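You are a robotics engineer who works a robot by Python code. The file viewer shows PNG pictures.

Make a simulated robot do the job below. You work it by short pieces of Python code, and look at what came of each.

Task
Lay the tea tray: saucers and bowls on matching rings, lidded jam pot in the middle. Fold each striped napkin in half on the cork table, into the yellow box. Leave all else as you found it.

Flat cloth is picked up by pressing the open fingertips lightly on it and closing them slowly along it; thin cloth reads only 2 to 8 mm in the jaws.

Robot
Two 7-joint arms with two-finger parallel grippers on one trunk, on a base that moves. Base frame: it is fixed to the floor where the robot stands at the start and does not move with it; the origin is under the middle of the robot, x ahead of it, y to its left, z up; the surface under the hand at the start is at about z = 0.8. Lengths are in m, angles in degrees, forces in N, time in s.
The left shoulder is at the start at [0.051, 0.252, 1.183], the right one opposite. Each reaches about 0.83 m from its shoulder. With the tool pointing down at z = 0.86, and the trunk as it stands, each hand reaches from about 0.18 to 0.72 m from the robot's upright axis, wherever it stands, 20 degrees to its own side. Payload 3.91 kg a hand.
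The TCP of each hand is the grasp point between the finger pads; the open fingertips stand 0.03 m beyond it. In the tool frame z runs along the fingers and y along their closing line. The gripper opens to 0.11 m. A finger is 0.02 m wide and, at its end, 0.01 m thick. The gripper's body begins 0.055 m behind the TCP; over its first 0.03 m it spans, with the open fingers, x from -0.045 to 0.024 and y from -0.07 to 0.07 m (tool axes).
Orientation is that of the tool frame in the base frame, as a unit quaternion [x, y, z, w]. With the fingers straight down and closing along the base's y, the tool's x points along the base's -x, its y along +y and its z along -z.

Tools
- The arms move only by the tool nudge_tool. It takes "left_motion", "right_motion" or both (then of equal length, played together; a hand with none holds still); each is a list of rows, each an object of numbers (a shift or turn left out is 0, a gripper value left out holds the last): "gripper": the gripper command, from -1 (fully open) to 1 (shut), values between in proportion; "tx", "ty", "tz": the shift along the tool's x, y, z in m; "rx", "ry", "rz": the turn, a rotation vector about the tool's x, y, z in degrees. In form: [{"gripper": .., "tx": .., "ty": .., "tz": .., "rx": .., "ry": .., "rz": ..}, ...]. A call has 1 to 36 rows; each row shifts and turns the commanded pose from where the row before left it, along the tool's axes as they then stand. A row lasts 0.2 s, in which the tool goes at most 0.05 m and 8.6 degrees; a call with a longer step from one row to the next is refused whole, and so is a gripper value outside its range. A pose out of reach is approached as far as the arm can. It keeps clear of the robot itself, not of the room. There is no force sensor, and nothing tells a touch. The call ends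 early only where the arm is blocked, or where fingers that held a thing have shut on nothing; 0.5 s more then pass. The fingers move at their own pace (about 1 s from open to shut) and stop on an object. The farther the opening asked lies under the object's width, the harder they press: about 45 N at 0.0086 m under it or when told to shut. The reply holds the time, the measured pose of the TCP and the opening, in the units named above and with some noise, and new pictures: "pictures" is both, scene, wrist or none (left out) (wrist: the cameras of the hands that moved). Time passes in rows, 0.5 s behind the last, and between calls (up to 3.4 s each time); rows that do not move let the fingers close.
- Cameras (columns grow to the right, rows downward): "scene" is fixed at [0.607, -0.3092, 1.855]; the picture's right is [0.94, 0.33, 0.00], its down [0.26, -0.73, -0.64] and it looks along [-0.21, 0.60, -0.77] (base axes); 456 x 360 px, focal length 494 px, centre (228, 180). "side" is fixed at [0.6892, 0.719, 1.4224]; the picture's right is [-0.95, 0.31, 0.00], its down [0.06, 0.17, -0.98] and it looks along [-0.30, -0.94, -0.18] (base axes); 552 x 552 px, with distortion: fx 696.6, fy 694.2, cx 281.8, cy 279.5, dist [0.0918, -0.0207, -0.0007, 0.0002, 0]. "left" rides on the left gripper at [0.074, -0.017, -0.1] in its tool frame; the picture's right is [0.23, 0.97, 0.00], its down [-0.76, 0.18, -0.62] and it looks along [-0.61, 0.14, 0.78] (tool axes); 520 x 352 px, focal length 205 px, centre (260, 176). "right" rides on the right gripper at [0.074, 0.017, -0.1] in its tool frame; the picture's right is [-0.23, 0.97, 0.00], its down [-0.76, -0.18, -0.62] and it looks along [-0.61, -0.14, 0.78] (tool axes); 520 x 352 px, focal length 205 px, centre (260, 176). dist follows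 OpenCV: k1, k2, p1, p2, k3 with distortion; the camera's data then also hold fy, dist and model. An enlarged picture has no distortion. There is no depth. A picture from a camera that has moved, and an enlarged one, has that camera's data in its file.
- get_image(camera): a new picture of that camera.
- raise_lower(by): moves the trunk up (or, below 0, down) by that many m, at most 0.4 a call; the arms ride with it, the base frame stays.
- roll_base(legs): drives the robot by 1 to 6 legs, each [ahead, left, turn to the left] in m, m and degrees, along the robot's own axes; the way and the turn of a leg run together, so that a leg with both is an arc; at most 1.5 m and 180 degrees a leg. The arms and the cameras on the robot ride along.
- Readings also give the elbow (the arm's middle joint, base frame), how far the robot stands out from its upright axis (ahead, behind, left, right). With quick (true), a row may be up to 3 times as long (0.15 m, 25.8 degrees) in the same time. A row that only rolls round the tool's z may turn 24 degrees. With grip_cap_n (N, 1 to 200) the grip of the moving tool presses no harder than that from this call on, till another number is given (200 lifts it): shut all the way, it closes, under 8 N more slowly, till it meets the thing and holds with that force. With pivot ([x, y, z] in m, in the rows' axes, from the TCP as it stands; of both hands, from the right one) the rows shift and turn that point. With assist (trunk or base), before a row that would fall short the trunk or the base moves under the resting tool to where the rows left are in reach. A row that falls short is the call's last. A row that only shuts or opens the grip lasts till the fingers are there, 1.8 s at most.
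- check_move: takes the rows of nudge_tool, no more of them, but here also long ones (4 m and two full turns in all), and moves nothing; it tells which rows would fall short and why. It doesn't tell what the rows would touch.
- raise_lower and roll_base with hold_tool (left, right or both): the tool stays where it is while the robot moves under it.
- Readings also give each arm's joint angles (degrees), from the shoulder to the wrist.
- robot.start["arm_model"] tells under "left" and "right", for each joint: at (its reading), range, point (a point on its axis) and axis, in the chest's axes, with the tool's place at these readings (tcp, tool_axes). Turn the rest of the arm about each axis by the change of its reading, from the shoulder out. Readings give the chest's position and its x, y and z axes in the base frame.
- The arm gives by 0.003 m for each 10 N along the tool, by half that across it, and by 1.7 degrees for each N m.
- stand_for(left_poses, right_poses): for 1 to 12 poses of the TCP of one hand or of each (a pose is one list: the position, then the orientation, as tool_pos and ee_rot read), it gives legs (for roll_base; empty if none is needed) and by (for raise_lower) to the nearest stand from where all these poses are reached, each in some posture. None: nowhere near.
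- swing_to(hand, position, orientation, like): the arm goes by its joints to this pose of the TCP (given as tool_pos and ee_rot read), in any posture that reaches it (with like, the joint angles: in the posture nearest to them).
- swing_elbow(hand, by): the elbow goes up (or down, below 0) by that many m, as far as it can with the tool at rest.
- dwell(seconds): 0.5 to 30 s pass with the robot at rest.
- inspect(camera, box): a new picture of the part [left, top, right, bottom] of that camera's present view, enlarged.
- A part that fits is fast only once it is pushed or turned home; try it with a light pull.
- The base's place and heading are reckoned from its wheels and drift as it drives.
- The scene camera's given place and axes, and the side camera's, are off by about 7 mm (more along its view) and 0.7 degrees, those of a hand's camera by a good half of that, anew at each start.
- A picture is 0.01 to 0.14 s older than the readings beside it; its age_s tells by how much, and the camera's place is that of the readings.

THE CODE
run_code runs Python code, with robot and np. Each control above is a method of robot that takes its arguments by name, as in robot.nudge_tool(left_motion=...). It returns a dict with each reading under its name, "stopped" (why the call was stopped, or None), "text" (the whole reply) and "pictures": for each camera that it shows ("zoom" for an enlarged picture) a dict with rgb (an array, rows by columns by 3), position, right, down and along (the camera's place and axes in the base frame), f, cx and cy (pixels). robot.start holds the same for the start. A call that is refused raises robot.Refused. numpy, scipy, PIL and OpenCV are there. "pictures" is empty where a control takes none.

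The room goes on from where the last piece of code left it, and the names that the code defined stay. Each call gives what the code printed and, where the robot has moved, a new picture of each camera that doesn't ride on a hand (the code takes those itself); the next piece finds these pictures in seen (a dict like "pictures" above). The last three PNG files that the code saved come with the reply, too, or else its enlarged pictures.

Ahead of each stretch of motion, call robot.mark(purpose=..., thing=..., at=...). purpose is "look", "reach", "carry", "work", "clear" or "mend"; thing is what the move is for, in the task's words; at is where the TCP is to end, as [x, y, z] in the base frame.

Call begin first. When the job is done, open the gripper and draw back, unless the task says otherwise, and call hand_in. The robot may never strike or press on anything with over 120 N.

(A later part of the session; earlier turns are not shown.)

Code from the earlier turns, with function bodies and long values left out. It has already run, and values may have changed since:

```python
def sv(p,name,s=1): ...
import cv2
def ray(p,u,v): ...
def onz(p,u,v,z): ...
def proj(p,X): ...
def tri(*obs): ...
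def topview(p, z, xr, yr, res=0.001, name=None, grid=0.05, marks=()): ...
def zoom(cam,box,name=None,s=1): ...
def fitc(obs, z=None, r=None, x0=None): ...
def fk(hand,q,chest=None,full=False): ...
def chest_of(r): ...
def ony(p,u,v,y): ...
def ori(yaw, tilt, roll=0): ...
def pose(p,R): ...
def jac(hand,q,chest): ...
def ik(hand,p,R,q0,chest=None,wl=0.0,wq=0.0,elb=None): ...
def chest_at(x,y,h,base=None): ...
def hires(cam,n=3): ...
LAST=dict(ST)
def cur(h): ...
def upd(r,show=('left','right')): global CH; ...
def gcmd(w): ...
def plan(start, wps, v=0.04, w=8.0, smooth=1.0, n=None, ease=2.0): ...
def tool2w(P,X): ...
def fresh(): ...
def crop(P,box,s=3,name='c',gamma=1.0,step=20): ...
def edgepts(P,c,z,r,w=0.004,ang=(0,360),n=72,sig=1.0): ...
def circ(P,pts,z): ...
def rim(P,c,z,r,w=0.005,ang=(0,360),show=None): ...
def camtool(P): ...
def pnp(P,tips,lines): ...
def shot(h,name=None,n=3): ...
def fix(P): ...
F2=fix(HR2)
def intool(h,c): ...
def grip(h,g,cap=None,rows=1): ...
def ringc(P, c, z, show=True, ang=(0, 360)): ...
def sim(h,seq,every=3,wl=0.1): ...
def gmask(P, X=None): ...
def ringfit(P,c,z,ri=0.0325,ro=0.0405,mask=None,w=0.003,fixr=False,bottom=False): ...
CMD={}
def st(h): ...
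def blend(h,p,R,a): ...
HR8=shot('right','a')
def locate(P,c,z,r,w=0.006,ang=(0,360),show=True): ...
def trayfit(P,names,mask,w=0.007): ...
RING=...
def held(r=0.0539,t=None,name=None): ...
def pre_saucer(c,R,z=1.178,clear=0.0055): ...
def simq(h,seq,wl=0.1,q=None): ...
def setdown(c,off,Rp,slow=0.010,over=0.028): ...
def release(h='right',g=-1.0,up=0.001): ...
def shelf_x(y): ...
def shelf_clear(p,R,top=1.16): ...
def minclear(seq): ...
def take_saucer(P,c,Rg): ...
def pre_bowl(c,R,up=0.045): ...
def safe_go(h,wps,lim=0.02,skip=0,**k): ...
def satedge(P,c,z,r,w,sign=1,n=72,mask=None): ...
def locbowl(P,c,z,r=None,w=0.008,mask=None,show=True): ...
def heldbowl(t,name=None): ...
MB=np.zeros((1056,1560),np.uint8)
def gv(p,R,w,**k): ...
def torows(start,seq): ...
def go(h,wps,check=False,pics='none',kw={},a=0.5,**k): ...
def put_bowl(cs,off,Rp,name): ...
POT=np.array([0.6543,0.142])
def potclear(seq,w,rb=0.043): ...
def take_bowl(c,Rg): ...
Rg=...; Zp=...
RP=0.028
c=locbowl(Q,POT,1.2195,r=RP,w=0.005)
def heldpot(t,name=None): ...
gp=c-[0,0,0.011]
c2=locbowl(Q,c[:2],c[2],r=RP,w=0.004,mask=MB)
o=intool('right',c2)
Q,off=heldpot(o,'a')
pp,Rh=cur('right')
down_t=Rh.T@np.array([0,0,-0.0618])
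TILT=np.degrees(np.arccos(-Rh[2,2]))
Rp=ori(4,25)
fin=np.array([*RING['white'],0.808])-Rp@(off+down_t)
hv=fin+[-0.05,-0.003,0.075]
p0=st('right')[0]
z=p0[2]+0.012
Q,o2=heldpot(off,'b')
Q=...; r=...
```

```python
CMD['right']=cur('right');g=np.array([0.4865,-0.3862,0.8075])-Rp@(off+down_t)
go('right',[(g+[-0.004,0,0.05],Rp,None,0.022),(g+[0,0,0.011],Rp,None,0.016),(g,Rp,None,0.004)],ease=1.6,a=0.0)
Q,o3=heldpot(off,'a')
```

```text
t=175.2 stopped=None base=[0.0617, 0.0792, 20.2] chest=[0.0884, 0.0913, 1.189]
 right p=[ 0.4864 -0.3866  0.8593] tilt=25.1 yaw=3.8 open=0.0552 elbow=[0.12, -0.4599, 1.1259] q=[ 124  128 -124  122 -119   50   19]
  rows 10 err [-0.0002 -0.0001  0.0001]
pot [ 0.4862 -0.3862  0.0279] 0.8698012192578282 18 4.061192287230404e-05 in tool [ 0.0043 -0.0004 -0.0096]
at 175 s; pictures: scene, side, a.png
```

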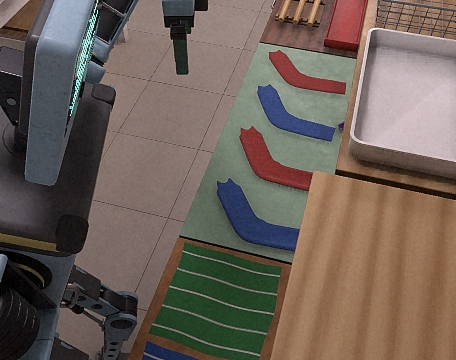

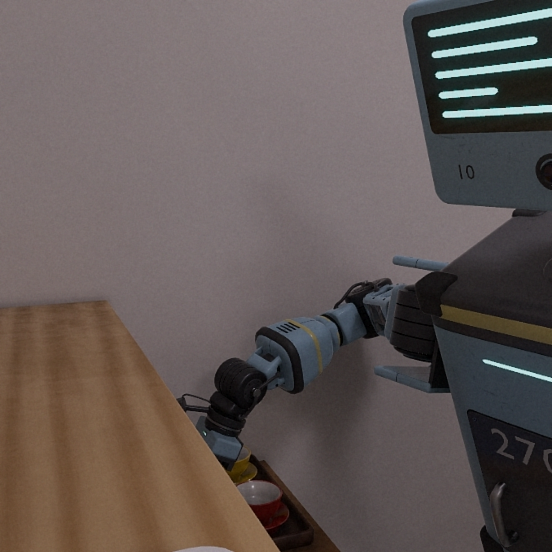

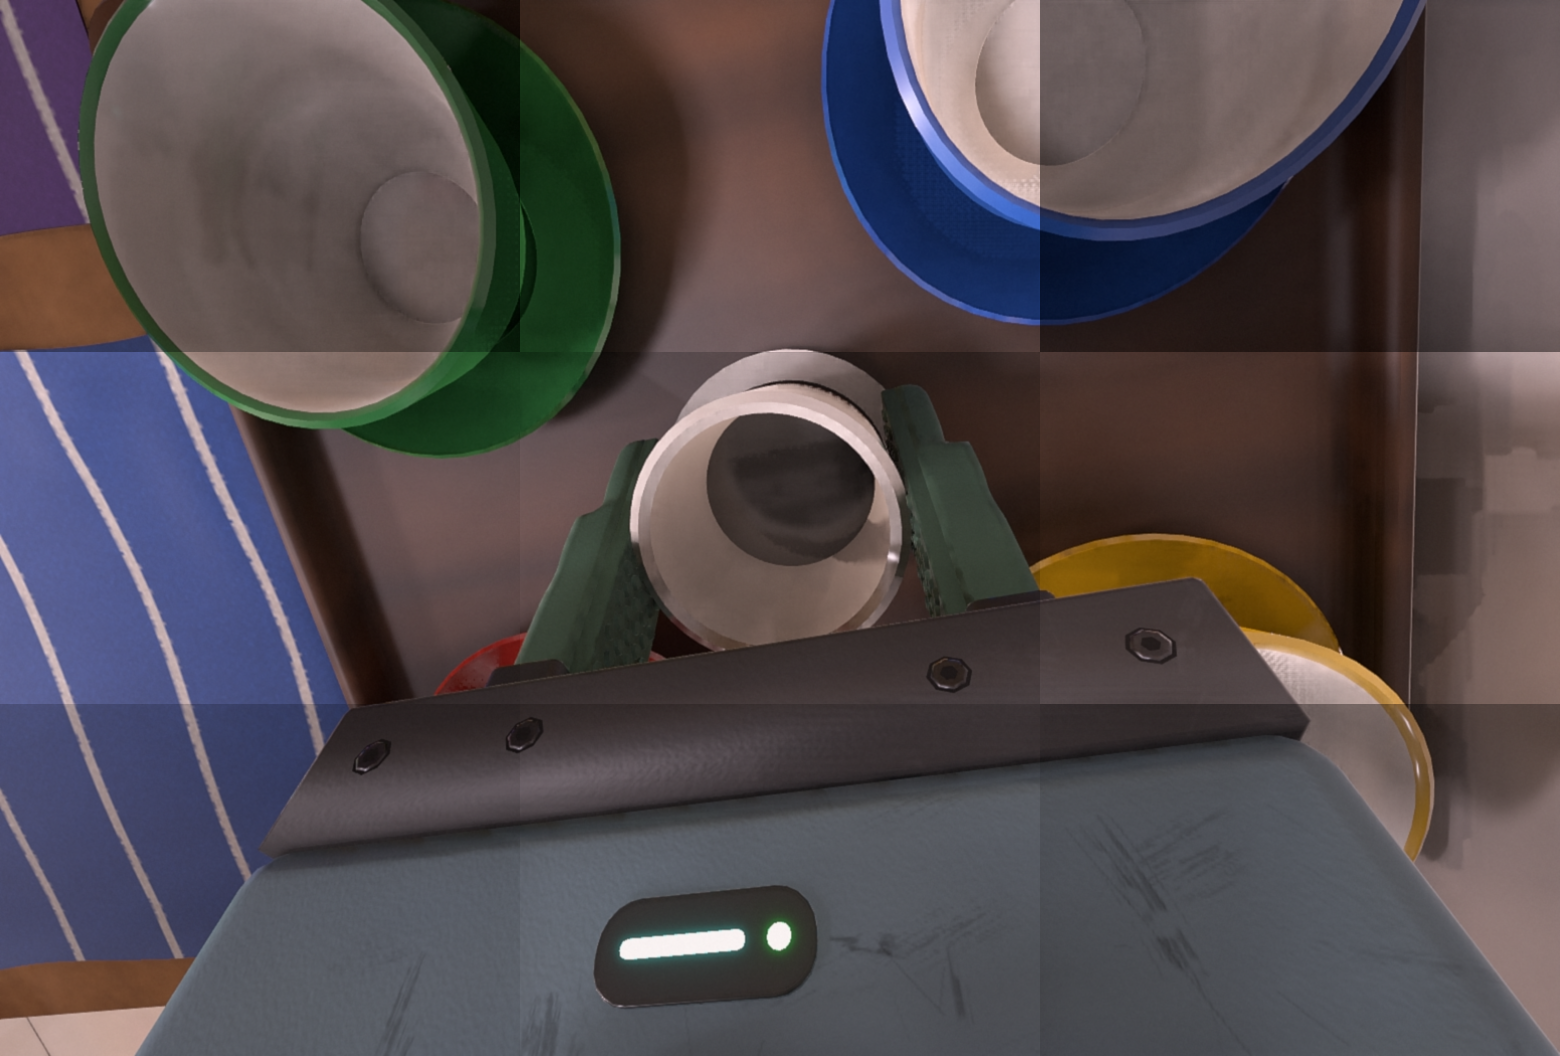

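```python
robot.mark(purpose='clear',thing='jam pot',at=[0.485,-0.386,0.92])
release(g=gcmd(0.074),up=0.0)
Q,o3=heldpot(off)
disc=[(727,133),(745,80),(805,53),(855,75),(869,122),(850,180),(793,206),(745,185)]
knob=[(765,98),(774,77),(793,70),(812,79),(818,98),(810,118),(790,126),(771,117)]
for z in (1.163,1.168): print('disc',fitc([(F2,1,disc)],z=z))
for z in (1.185,1.19,1.195,1.2): print('knob',fitc([(F2,1,knob)],z=z))
print('disc 2 views',fitc([(F2,1,disc),(HR8,1,[(79,50),(100,105),(150,152),(190,160),(240,135),(268,65),(255,15)])],x0=1.165))
p,R=st('right')[:2]
Rg=ori(0,25);LID=np.array([0.811,-0.1435]);pre=np.array([LID[0]-0.012,LID[1],1.255])
robot.mark(purpose='reach',thing='lid of the jam pot',at=[0.811,-0.1435,1.2])
wps=[(p+[-0.003,0,0.055],R,None,0.02),((0.485,-0.30,1.02),ori(8,20)),((0.488,-0.20,1.16),ori(8,17),gcmd(0.06)),((0.53,-0.16,1.26),ori(4,22)),(pre+[-0.06,0,0.008],Rg),(pre,Rg,gcmd(0.05),0.025)]
r=safe_go('right',wps,v=0.045,a=1.0)
if r: Q=shot('right','a');crop(Q,[640,280,940,560],3,'b')
```

```text
t=175.8 stopped=None base=[0.0617, 0.0792, 20.2] chest=[0.0884, 0.0913, 1.189]
 right p=[ 0.4866 -0.3866  0.8593] tilt=25.2 yaw=3.8 open=0.0742 elbow=[0.12, -0.4599, 1.1259] q=[ 124  128 -124  122 -119   50   19]
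  rows 1 err [ 0.     -0.0001  0.0001]
pot [ 0.4867 -0.3866  0.028 ] 0.8697861315310195 28 0.00010952975115881627 in tool [ 0.0046  0.0001 -0.0094]
disc (array([ 0.8197, -0.144 ,  1.163 ,  0.0305]), 0.00043)
disc (array([ 0.8169, -0.144 ,  1.168 ,  0.0299]), 0.00042)
knob (array([ 0.8194, -0.144 ,  1.185 ,  0.0103]), 0.00018)
knob (array([ 0.8163, -0.144 ,  1.19  ,  0.0101]), 0.00017)
knob (array([ 0.8133, -0.144 ,  1.195 ,  0.0099]), 0.00017)
knob (array([ 0.8102, -0.144 ,  1.2   ,  0.0096]), 0.00017)
disc 2 views (array([ 0.8133, -0.1439,  1.1728,  0.0297]), 0.00079)
22 rows; shelf clearance 0.048 ; every row is in reach
max step [23 10 20 10  5  9  7] q2 range [ 48. 128.] err 0.0001 elbow y [-0.472 -0.277] end [137  48 -87  62 -99  96  31]
t=180.5 stopped=None base=[0.0617, 0.0792, 20.2] chest=[0.0882, 0.0913, 1.1896]
 right p=[ 0.8004 -0.1437  1.255 ] tilt=24.8 yaw=-0.1 open=0.0504 elbow=[0.4839, -0.2721, 1.2781] q=[ 134   47  -81   61 -103   98   30]
  rows 22 err [ 0.0014 -0.0002  0.    ]
at 181 s; pictures: scene, side, a.png, b.png
```

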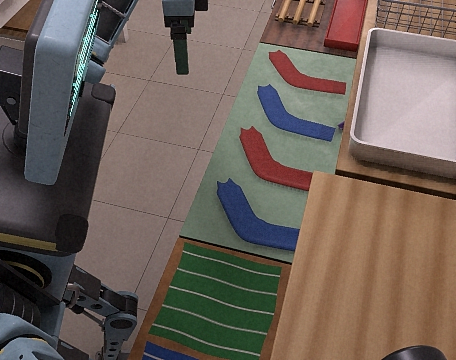

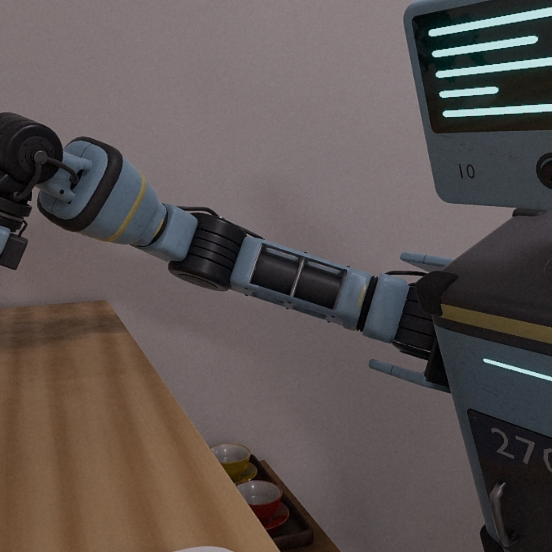

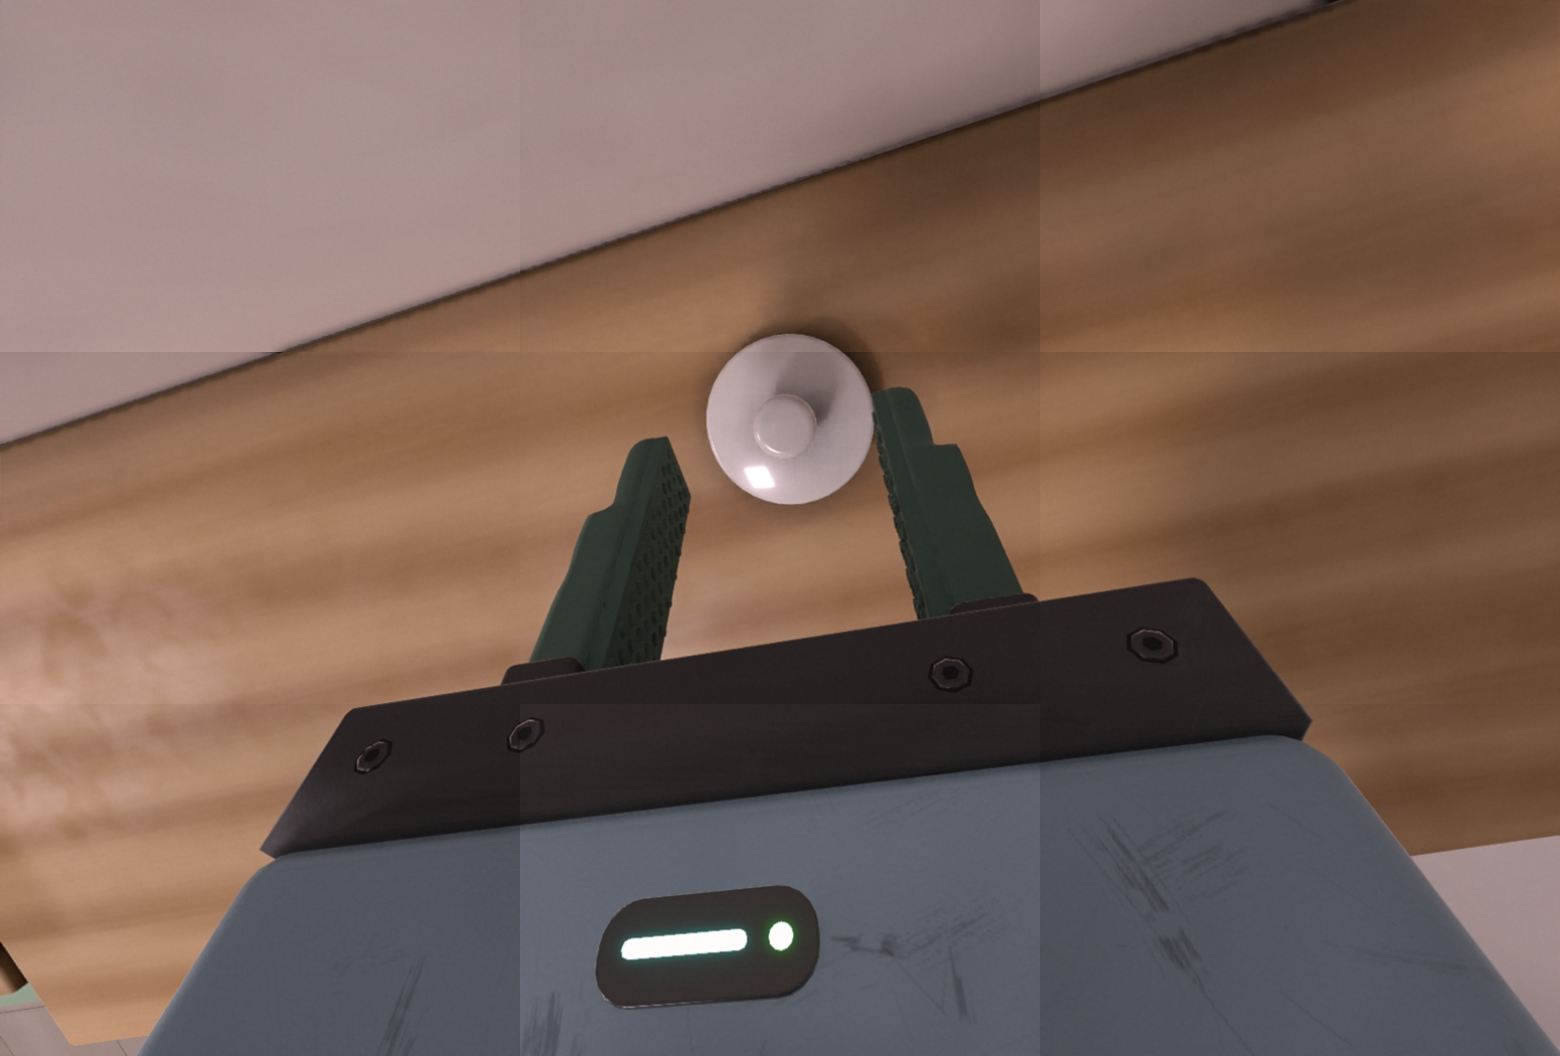

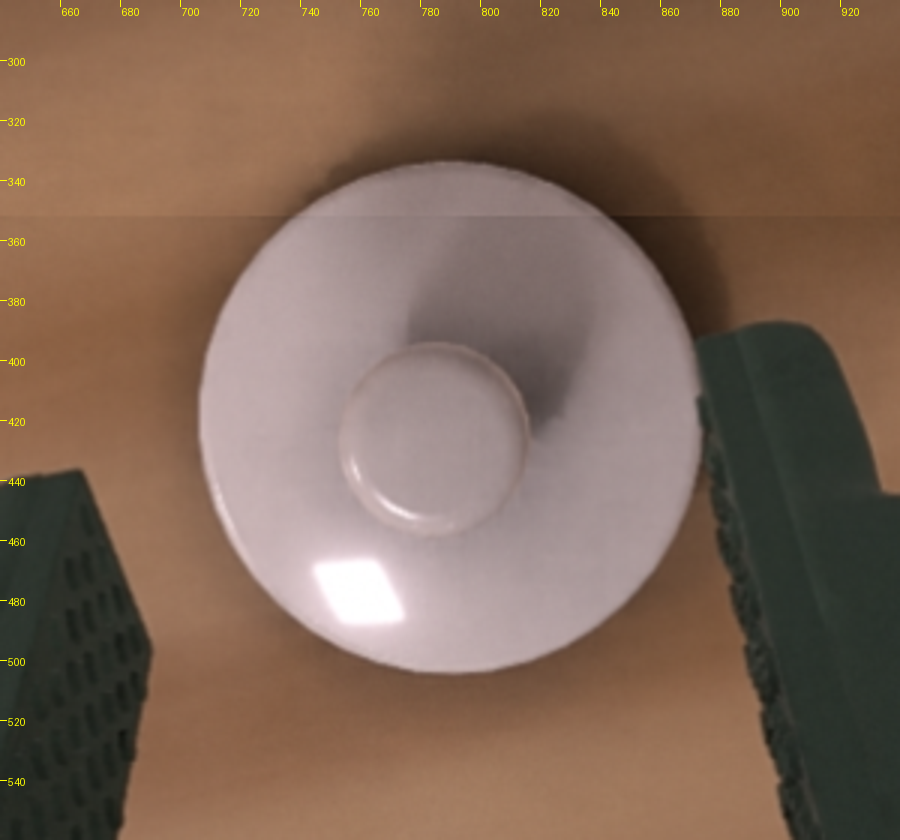

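```python
QL=Q
d2=[(706.5,417),(720,370),(755,341),(791,333.5),(835,347),(866,385),(865,458),(835,491),(790,504.5),(745,491),(715,457)]
k2=[(753,425),(762,403),(785,393.5),(807,403),(816.5,425),(807,449),(785,458),(762,449)]
print('disc',fitc([(F2,1,disc),(QL,1,d2)],x0=1.17))
print('knob',fitc([(F2,1,knob),(QL,1,k2)],x0=1.195))
for z in (1.166,1.17,1.174): print(fitc([(QL,1,d2)],z=z))
for z in (1.192,1.196,1.2): print(fitc([(QL,1,k2)],z=z))
crop(HR8,[20,0,320,200],3,'a');crop(F2,[700,30,900,230],4,'b')
```

```text
disc (array([ 0.8155, -0.1437,  1.1705,  0.0291]), 0.00051)
knob (array([ 0.8156, -0.1438,  1.1912,  0.0099]), 0.00018)
(array([ 0.8152, -0.143 ,  1.166 ,  0.0294]), 0.00015)
(array([ 0.8155, -0.1434,  1.17  ,  0.0289]), 0.00014)
(array([ 0.8157, -0.1437,  1.174 ,  0.0283]), 0.00014)
(array([ 0.8157, -0.1437,  1.192 ,  0.0098]), 5e-05)
(array([ 0.8159, -0.1441,  1.196 ,  0.0096]), 5e-05)
(array([ 0.8162, -0.1445,  1.2   ,  0.0094]), 5e-05)
at 181 s; pictures: a.png, b.png
```

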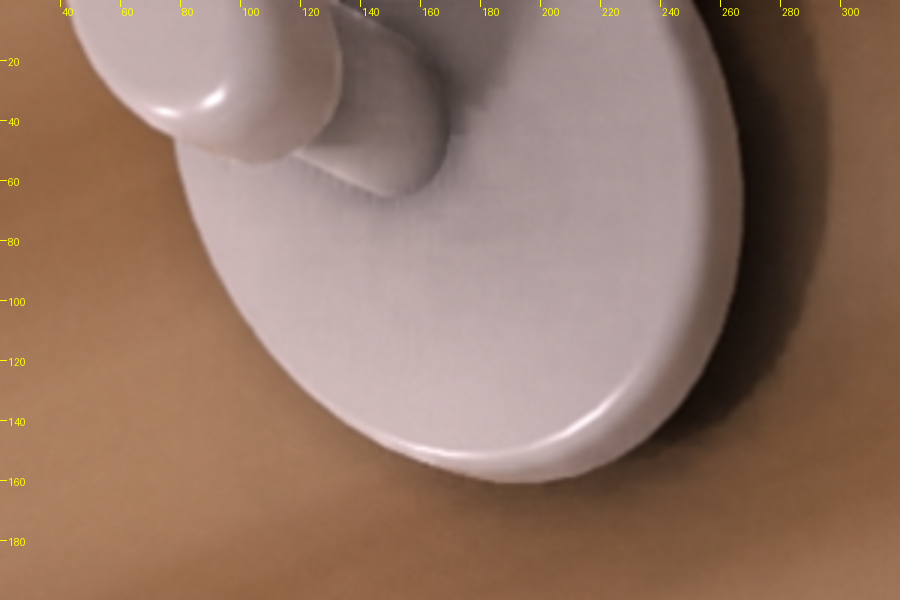

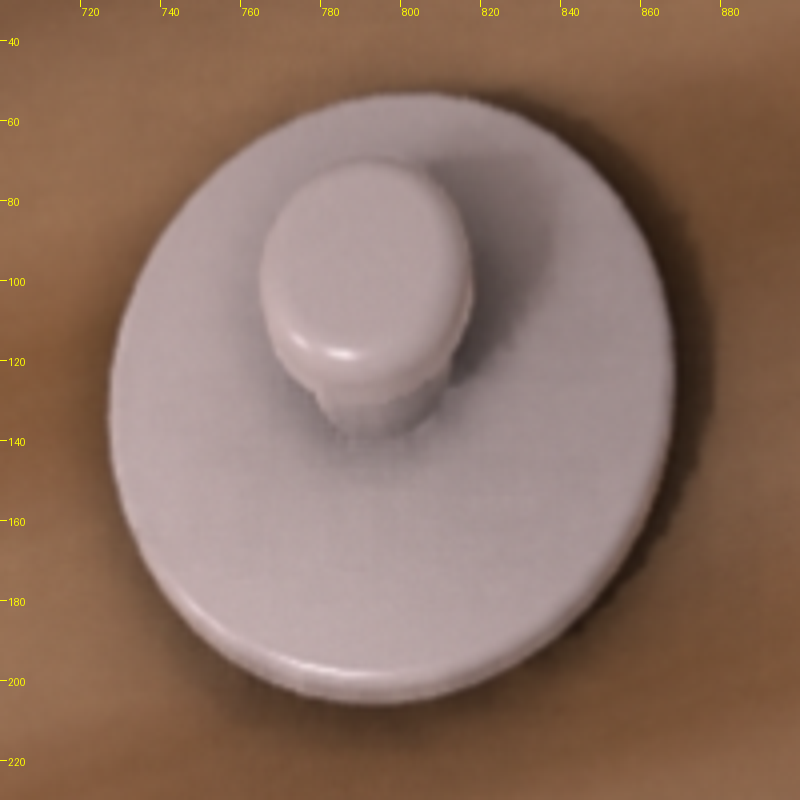

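```python
Rg=ori(0,20);kn=np.array([0.8156,-0.1438,1.191]);g=kn-Rg@[0,0,0.0208]
CMD['right']=cur('right')
go('right',[(g+[0,0,0.022],Rg,gcmd(0.04),0.014),(g,Rg,None,0.010)],ease=1.6)
Q=shot('right');cd=locbowl(Q,kn[:2],1.170,r=0.0289,w=0.003,mask=MB);print(intool('right',cd))
grip('right',1.0,cap=22)
ML=MB.copy();cv2.fillPoly(ML,[np.array([(600,680),(655,490),(690,410),(740,415),(760,480),(750,660)],np.int32),np.array([(800,640),(790,400),(850,390),(900,460),(940,620)],np.int32)],1)
def heldlid(t,name=None):
    Q=shot('right',name);pp,Rh=cur('right');e=pp+Rh@t;c,rr=e[:2],0.0289
    for ww in (0.003,0.0015):
        pts=np.array([u for u in edgepts(Q,c,e[2],rr,ww,n=120) if not ML[int(u[1]),int(u[0])]]);q,ok,er=circ(Q,pts,e[2]);c,rr=q[:2],q[2]
    cz=Q['position'][2];z2=cz-(cz-e[2])*0.0289/q[2];q2,ok,er=circ(Q,pts[ok],z2)
    o=intool('right',[q2[0],q2[1],z2]);print('lid',q2,round(z2,4),len(ok),'%.5f'%er,'in tool',o);return Q,o
Q,off=heldlid(intool('right',[0.8155,-0.1437,1.170]),'b')
p0=st('right')[0];z=p0[2]+0.012
if 0.014<LAST['right_opening']<0.022:
    robot.mark(purpose='carry',thing='lid of the jam pot',at=[0.48,-0.386,0.91])
    r=safe_go('right',[(p0+[-0.003,-0.002,0.012],Rg,None,0.008),((0.645,-0.26,z),ori(2,20))],lim=0.012,v=0.034)
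    Q,o2=heldlid(off,'a')
```

```text
t=182.0 stopped=None base=[0.0617, 0.0792, 20.2] chest=[0.0883, 0.0914, 1.1896]
 right p=[ 0.8085 -0.1436  1.2101] tilt=20.2 yaw=-0.2 open=0.0403 elbow=[0.4898, -0.2679, 1.2611] q=[ 129   47  -81   58 -101   97   30]
  rows 6 err [ 0.      0.0002 -0.0004]
bowl [ 0.8151 -0.1434] 1.17 (r at z guess 0.0289) n 55 e 0.00003
[-0.0076  0.      0.0399]
t=183.6 stopped=None base=[0.0617, 0.0792, 20.2] chest=[0.0883, 0.0913, 1.1896]
 right p=[ 0.8084 -0.1437  1.2099] tilt=20.2 yaw=-0.2 open=0.0185 elbow=[0.4898, -0.2679, 1.2611] q=[ 129   47  -81   58 -101   97   30]
lid [ 0.815  -0.1436  0.0289] 1.1698 64 0.00004 in tool [-0.0076  0.0001  0.04  ]
10 rows; shelf clearance 0.016 ; every row is in reach
max step [1 6 2 9 1 2 2] q2 range [47. 80.] err 0.0000 elbow y [-0.414 -0.267] end [137  80 -79  99 -92 108  35]
t=186.1 stopped=None base=[0.0617, 0.0792, 20.2] chest=[0.0883, 0.0912, 1.1907]
 right p=[ 0.6453 -0.2595  1.2215] tilt=19.8 yaw=2.0 open=0.0185 elbow=[0.3781, -0.413, 1.2231] q=[133  79 -76  99 -93 109  35]
  rows 10 err [ 0.0003  0.0005 -0.0008]
lid [ 0.6516 -0.2594  0.0289] 1.1813 63 0.00003 in tool [-0.0077  0.0001  0.04  ]
at 186 s; pictures: scene, side, b.png, a.png
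```

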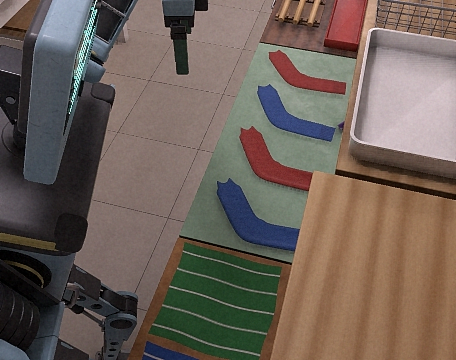

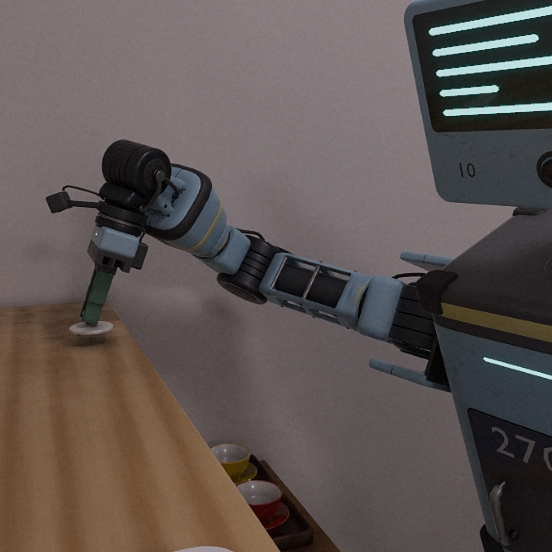

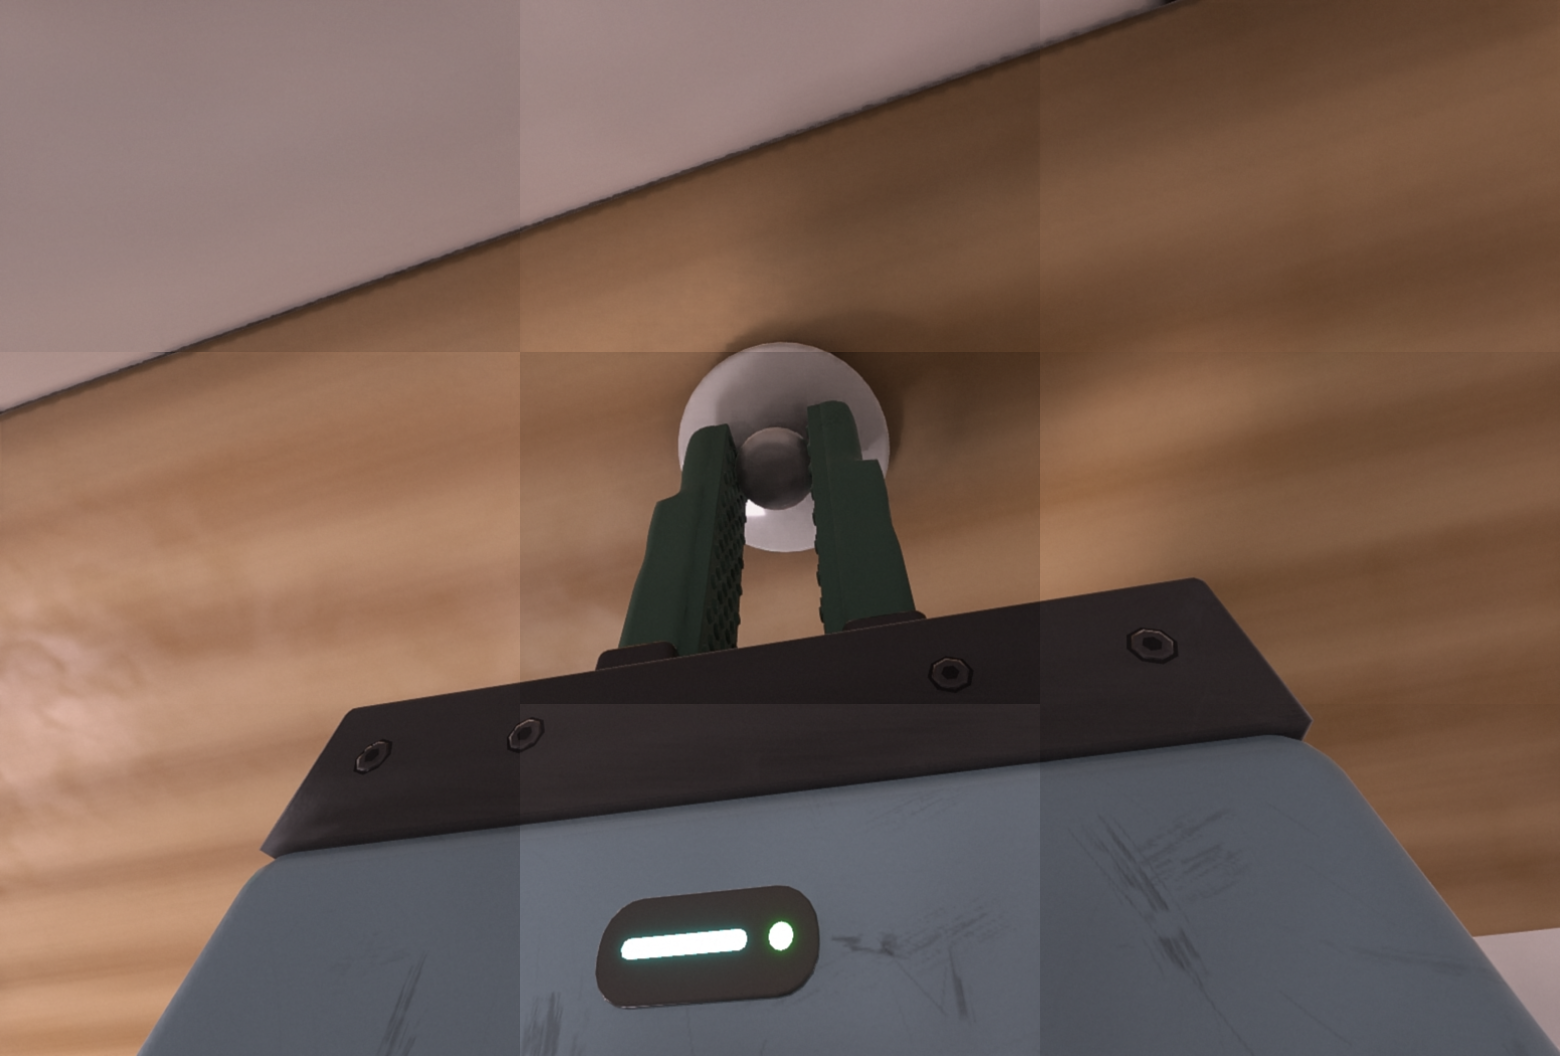

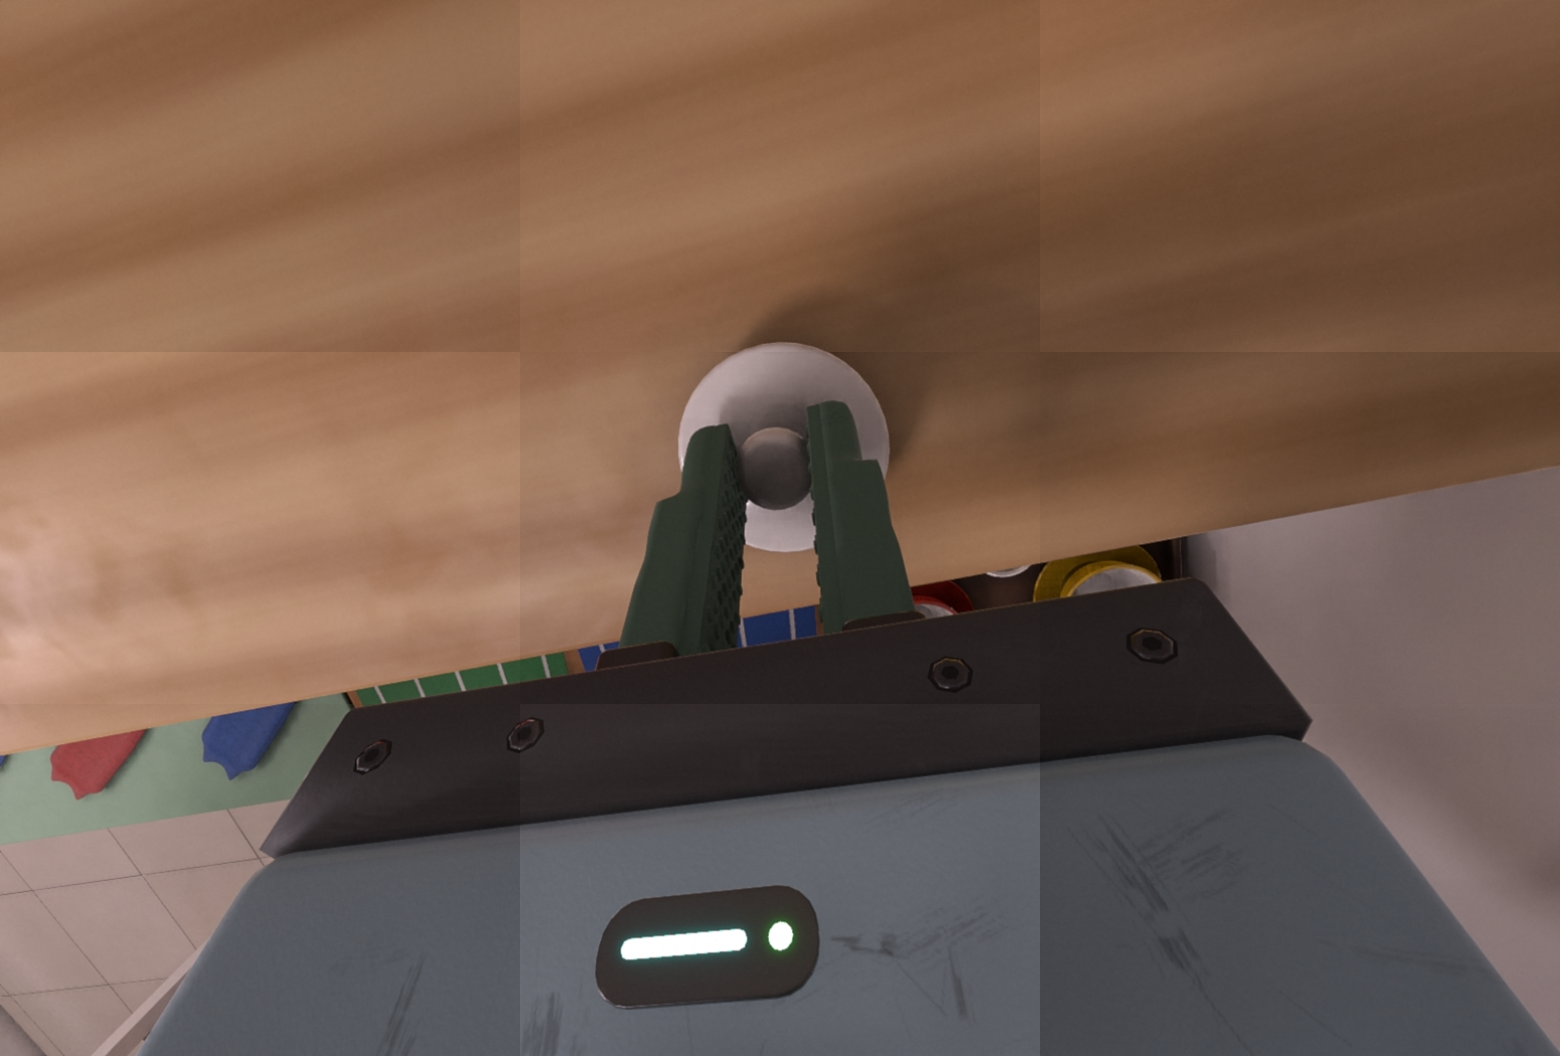

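```python
Zl=zoom('side',[55,300,125,370],'b',2)
Rp=ori(4,20);fin=np.array([0.4866,-0.3865,0.8698+0.004])-Rp@off;hv=fin+[-0.045,-0.003,0.035];print(fin)
r=safe_go('right',[((0.52,-0.33,1.225),ori(3,20)),((0.46,-0.38,1.07),Rp),(hv,Rp)],v=0.036,ease=3)
if r and not r['stopped']:
    Q,o2=heldlid(off,'a')
    MQ=ML.copy();cv2.circle(MQ,(784,446),112,1,-1);c,rr=np.array([0.4866,-0.3865]),RP
    for ww in (0.003,0.0015):
        pts=np.array([u for u in edgepts(Q,c,0.8698,rr,ww,n=120) if not MQ[int(u[1]),int(u[0])]]);q,ok,er=circ(Q,pts,0.8698);c,rr=q[:2],q[2];print(q,ok.sum(),len(ok),er)
```

```text
[ 0.4801 -0.3869  0.914 ]
16 rows; shelf clearance 0.027 ; every row is in reach
max step [4 7 6 4 4 7 3] q2 range [ 79. 136.] err 0.0000 elbow y [-0.473 -0.414] end [ 106  136 -100  132 -101   58   15]
t=189.6 stopped=None base=[0.0617, 0.0792, 20.2] chest=[0.0881, 0.091, 1.191]
 right p=[ 0.4356 -0.3887  0.9474] tilt=20.2 yaw=3.9 open=0.0185 elbow=[0.0669, -0.4471, 1.147] q=[ 119  138 -104  132 -104   67   13]
  rows 16 err [ 0.0005  0.0012 -0.0016]
lid [ 0.4422 -0.3882  0.0289] 0.9077 60 0.00006 in tool [-0.0074  0.      0.0396]
[ 0.486  -0.3867  0.028 ] 83 90 3.5179868856424074e-05
[ 0.486  -0.3867  0.028 ] 87 90 3.131073867319693e-05
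at 190 s; pictures: scene, side, b.png, a.png
```

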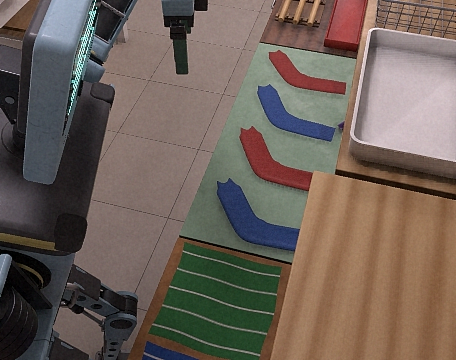

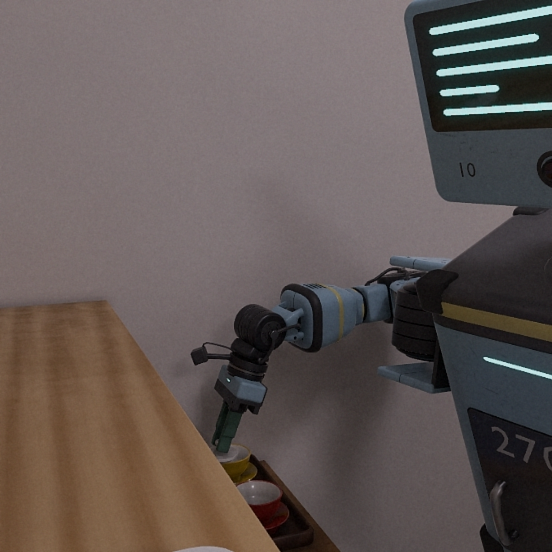

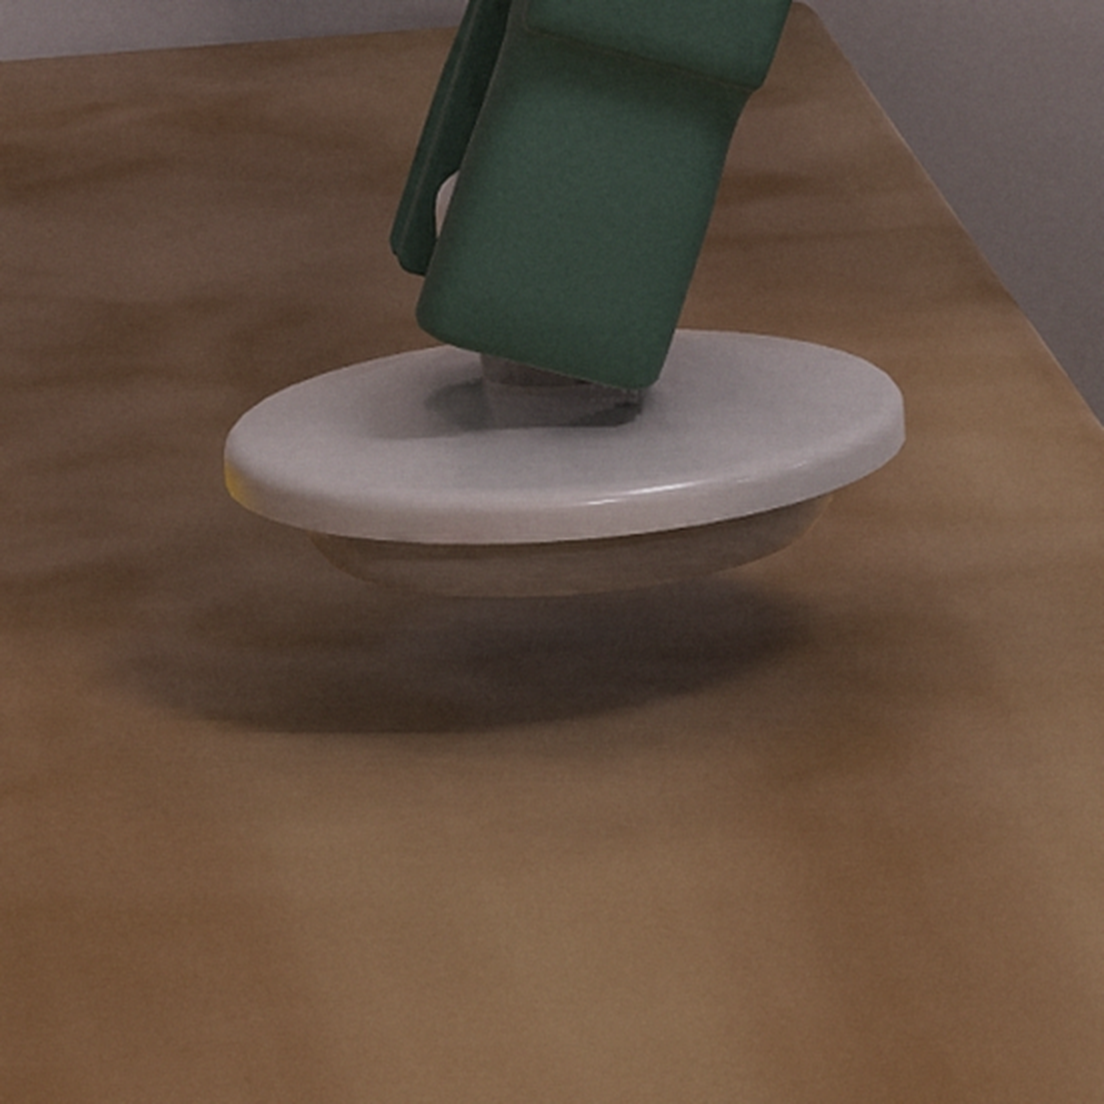

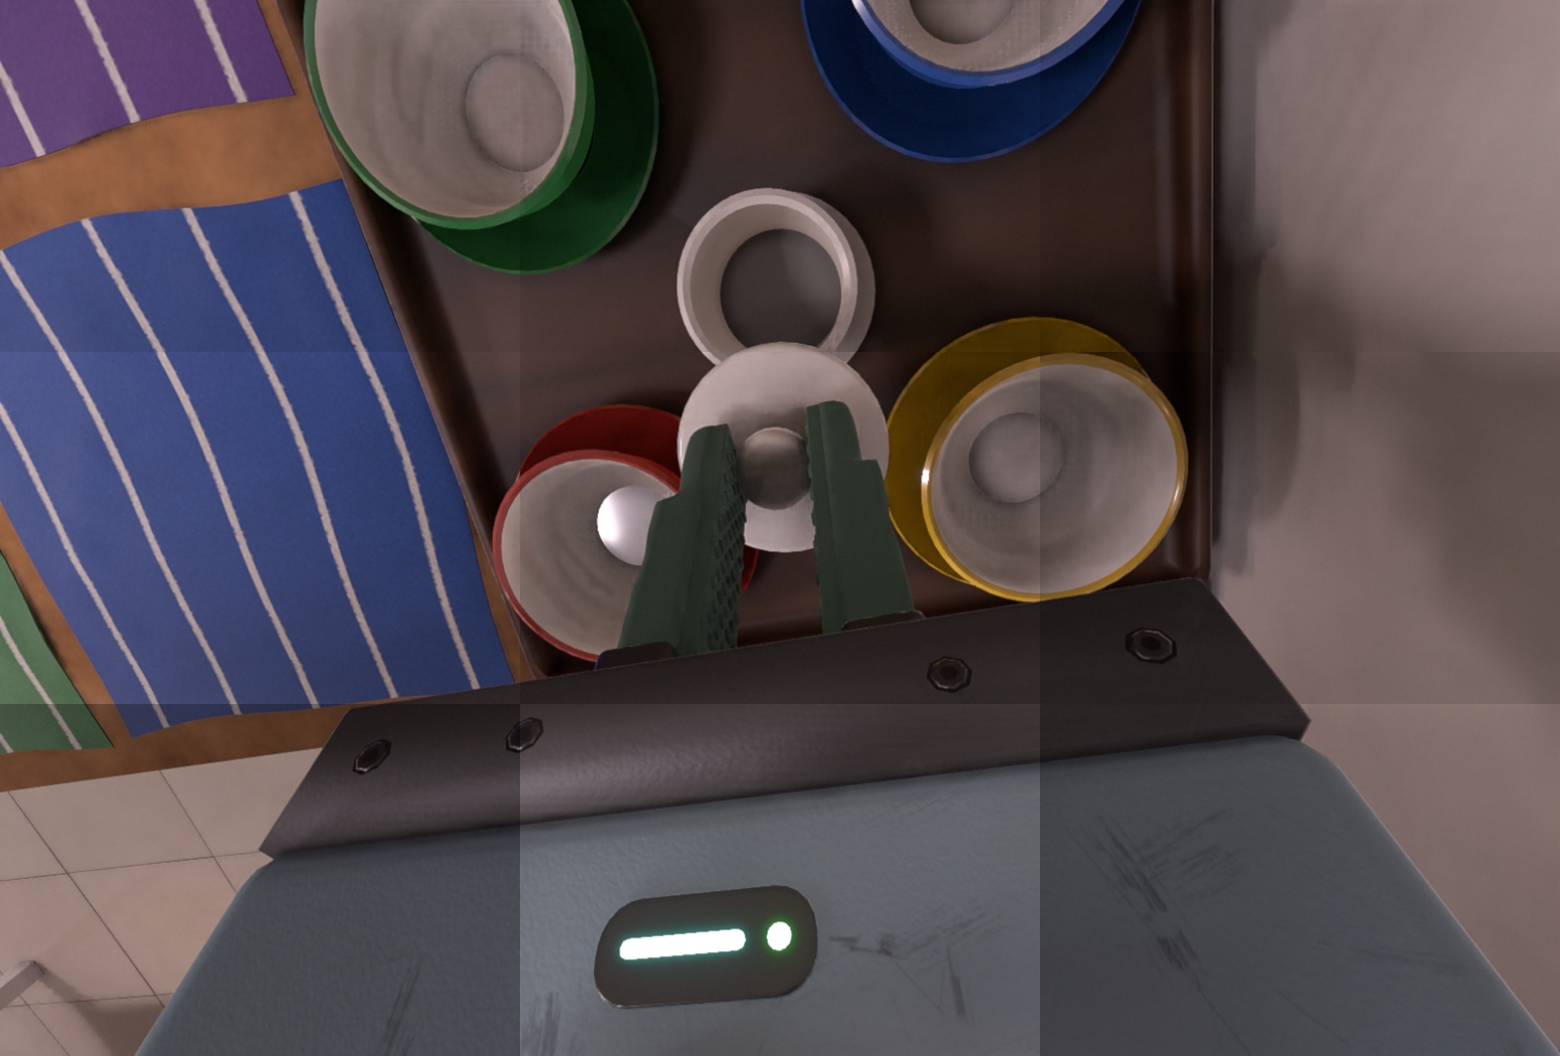

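```python
CMD['right']=cur('right');g=np.array([0.4861,-0.3867,0.8733])-Rp@off
robot.mark(purpose='carry',thing='lid of the jam pot',at=[float(x) for x in g])
go('right',[(g+[-0.002,0,0.024],Rp,None,0.02),(g+[0,0,0.013],Rp,None,0.012),(g,Rp,None,0.004)],ease=1.6,a=0.0)
Q,o3=heldlid(off,'a')
```

```text
t=191.6 stopped=None base=[0.0617, 0.0792, 20.2] chest=[0.0887, 0.0915, 1.1886]
 right p=[ 0.4794 -0.3872  0.9143] tilt=20.0 yaw=3.9 open=0.0185 elbow=[0.118, -0.462, 1.143] q=[ 120  128 -111  126 -109   62   17]
  rows 8 err [-0.0002 -0.0001  0.0008]
lid [ 0.4862 -0.3872  0.0288] 0.8755 53 0.00026 in tool [-0.0069  0.0002  0.0388]
at 192 s; pictures: scene, side, a.png
```

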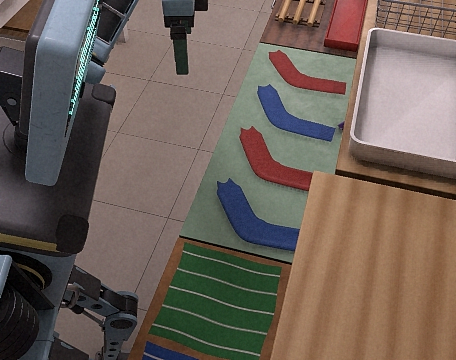

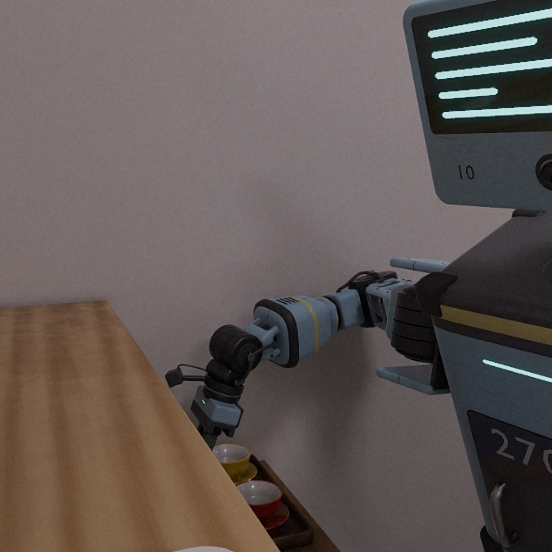

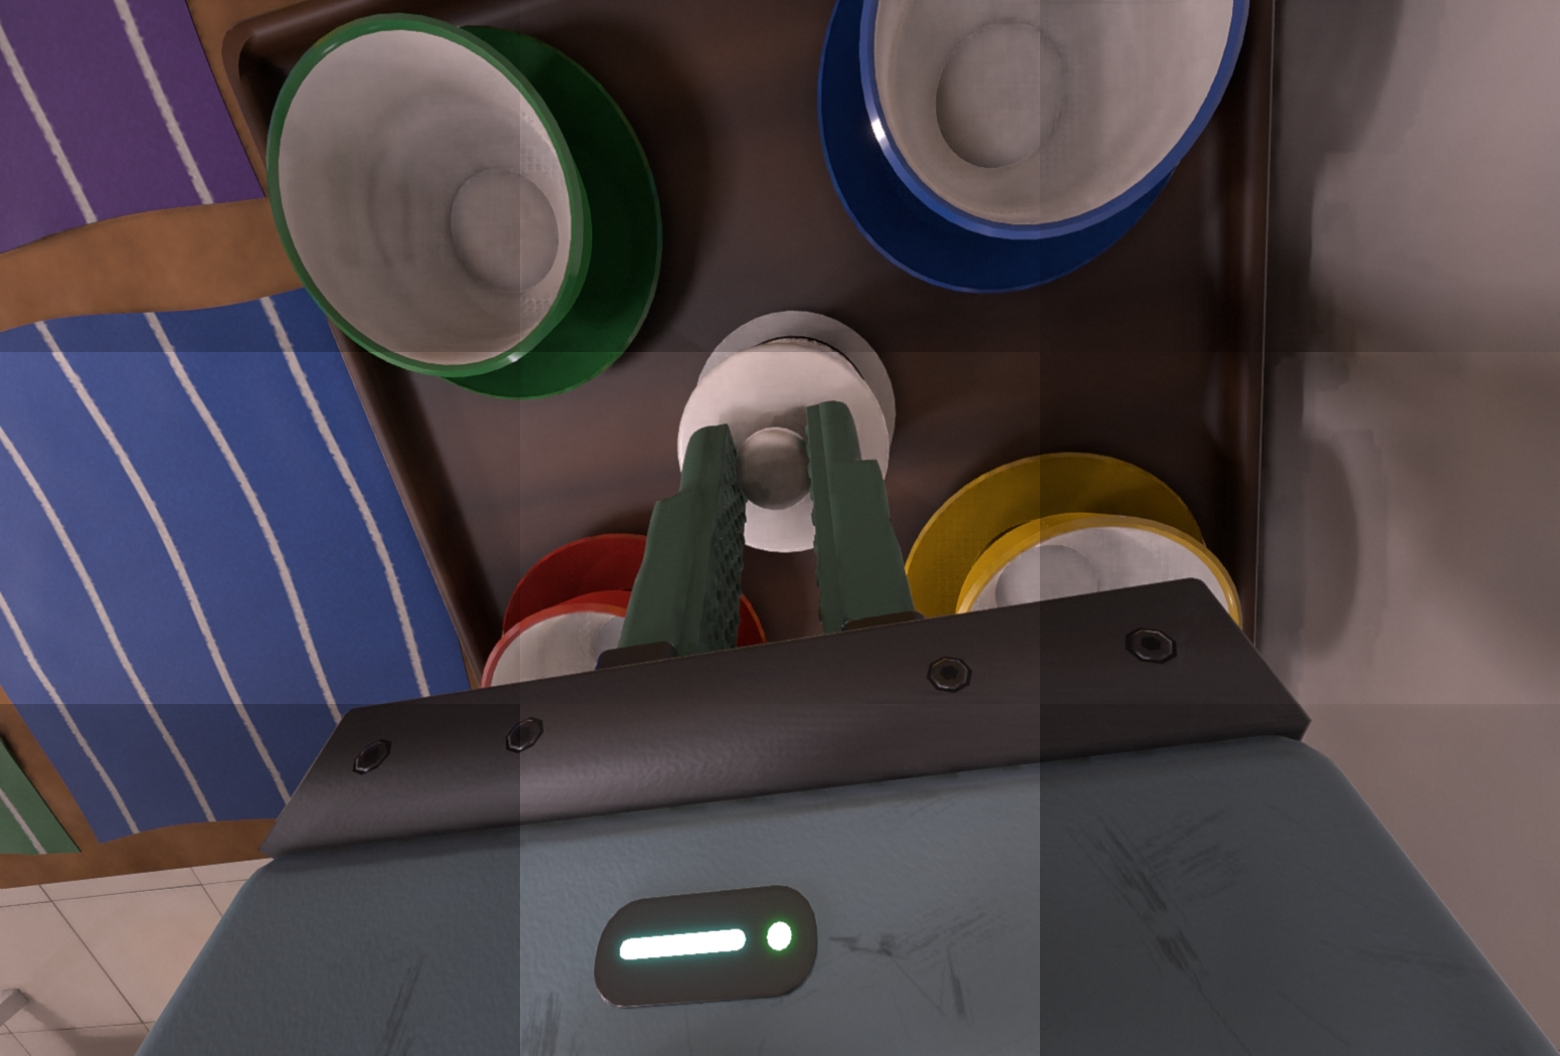

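```python
robot.mark(purpose='clear',thing='lid of the jam pot',at=[0.48,-0.31,0.99])
release(g=gcmd(0.045),up=0.0)
p,R=st('right')[:2]
r=safe_go('right',[(p+[-0.003,0,0.032],R,None,0.016),((0.485,-0.31,0.985),ori(4,30))],v=0.035)
QT=shot('right','a')
cl=locbowl(QT,(0.486,-0.387),0.874,r=0.0289,w=0.003,mask=MB)
HL2=hires('left');sv(HL2,'b')
```

```text
t=192.4 stopped=None base=[0.0617, 0.0792, 20.2] chest=[0.0888, 0.0915, 1.1886]
 right p=[ 0.4793 -0.3872  0.9141] tilt=20.0 yaw=3.9 open=0.0454 elbow=[0.118, -0.462, 1.143] q=[ 120  128 -111  126 -109   62   17]
  rows 1 err [-0.0003 -0.0001  0.0006]
7 rows; shelf clearance 0.069 ; every row is in reach
max step [3 1 4 5 4 2 7] q2 range [127. 129.] err 0.0000 elbow y [-0.465 -0.464] end [ 109  127  -96  142 -113   58   36]
t=194.3 stopped=None base=[0.0617, 0.0792, 20.2] chest=[0.0878, 0.0913, 1.1906]
 right p=[ 0.485  -0.3095  0.9854] tilt=30.1 yaw=4.1 open=0.0454 elbow=[0.1181, -0.462, 1.137] q=[ 124  129 -104  142 -114   67   32]
  rows 7 err [0.     0.0005 0.0004]
bowl [ 0.4866 -0.3879] 0.874 (r at z guess 0.0289) n 55 e 0.00013
at 194 s; pictures: scene, side, a.png, b.png
```

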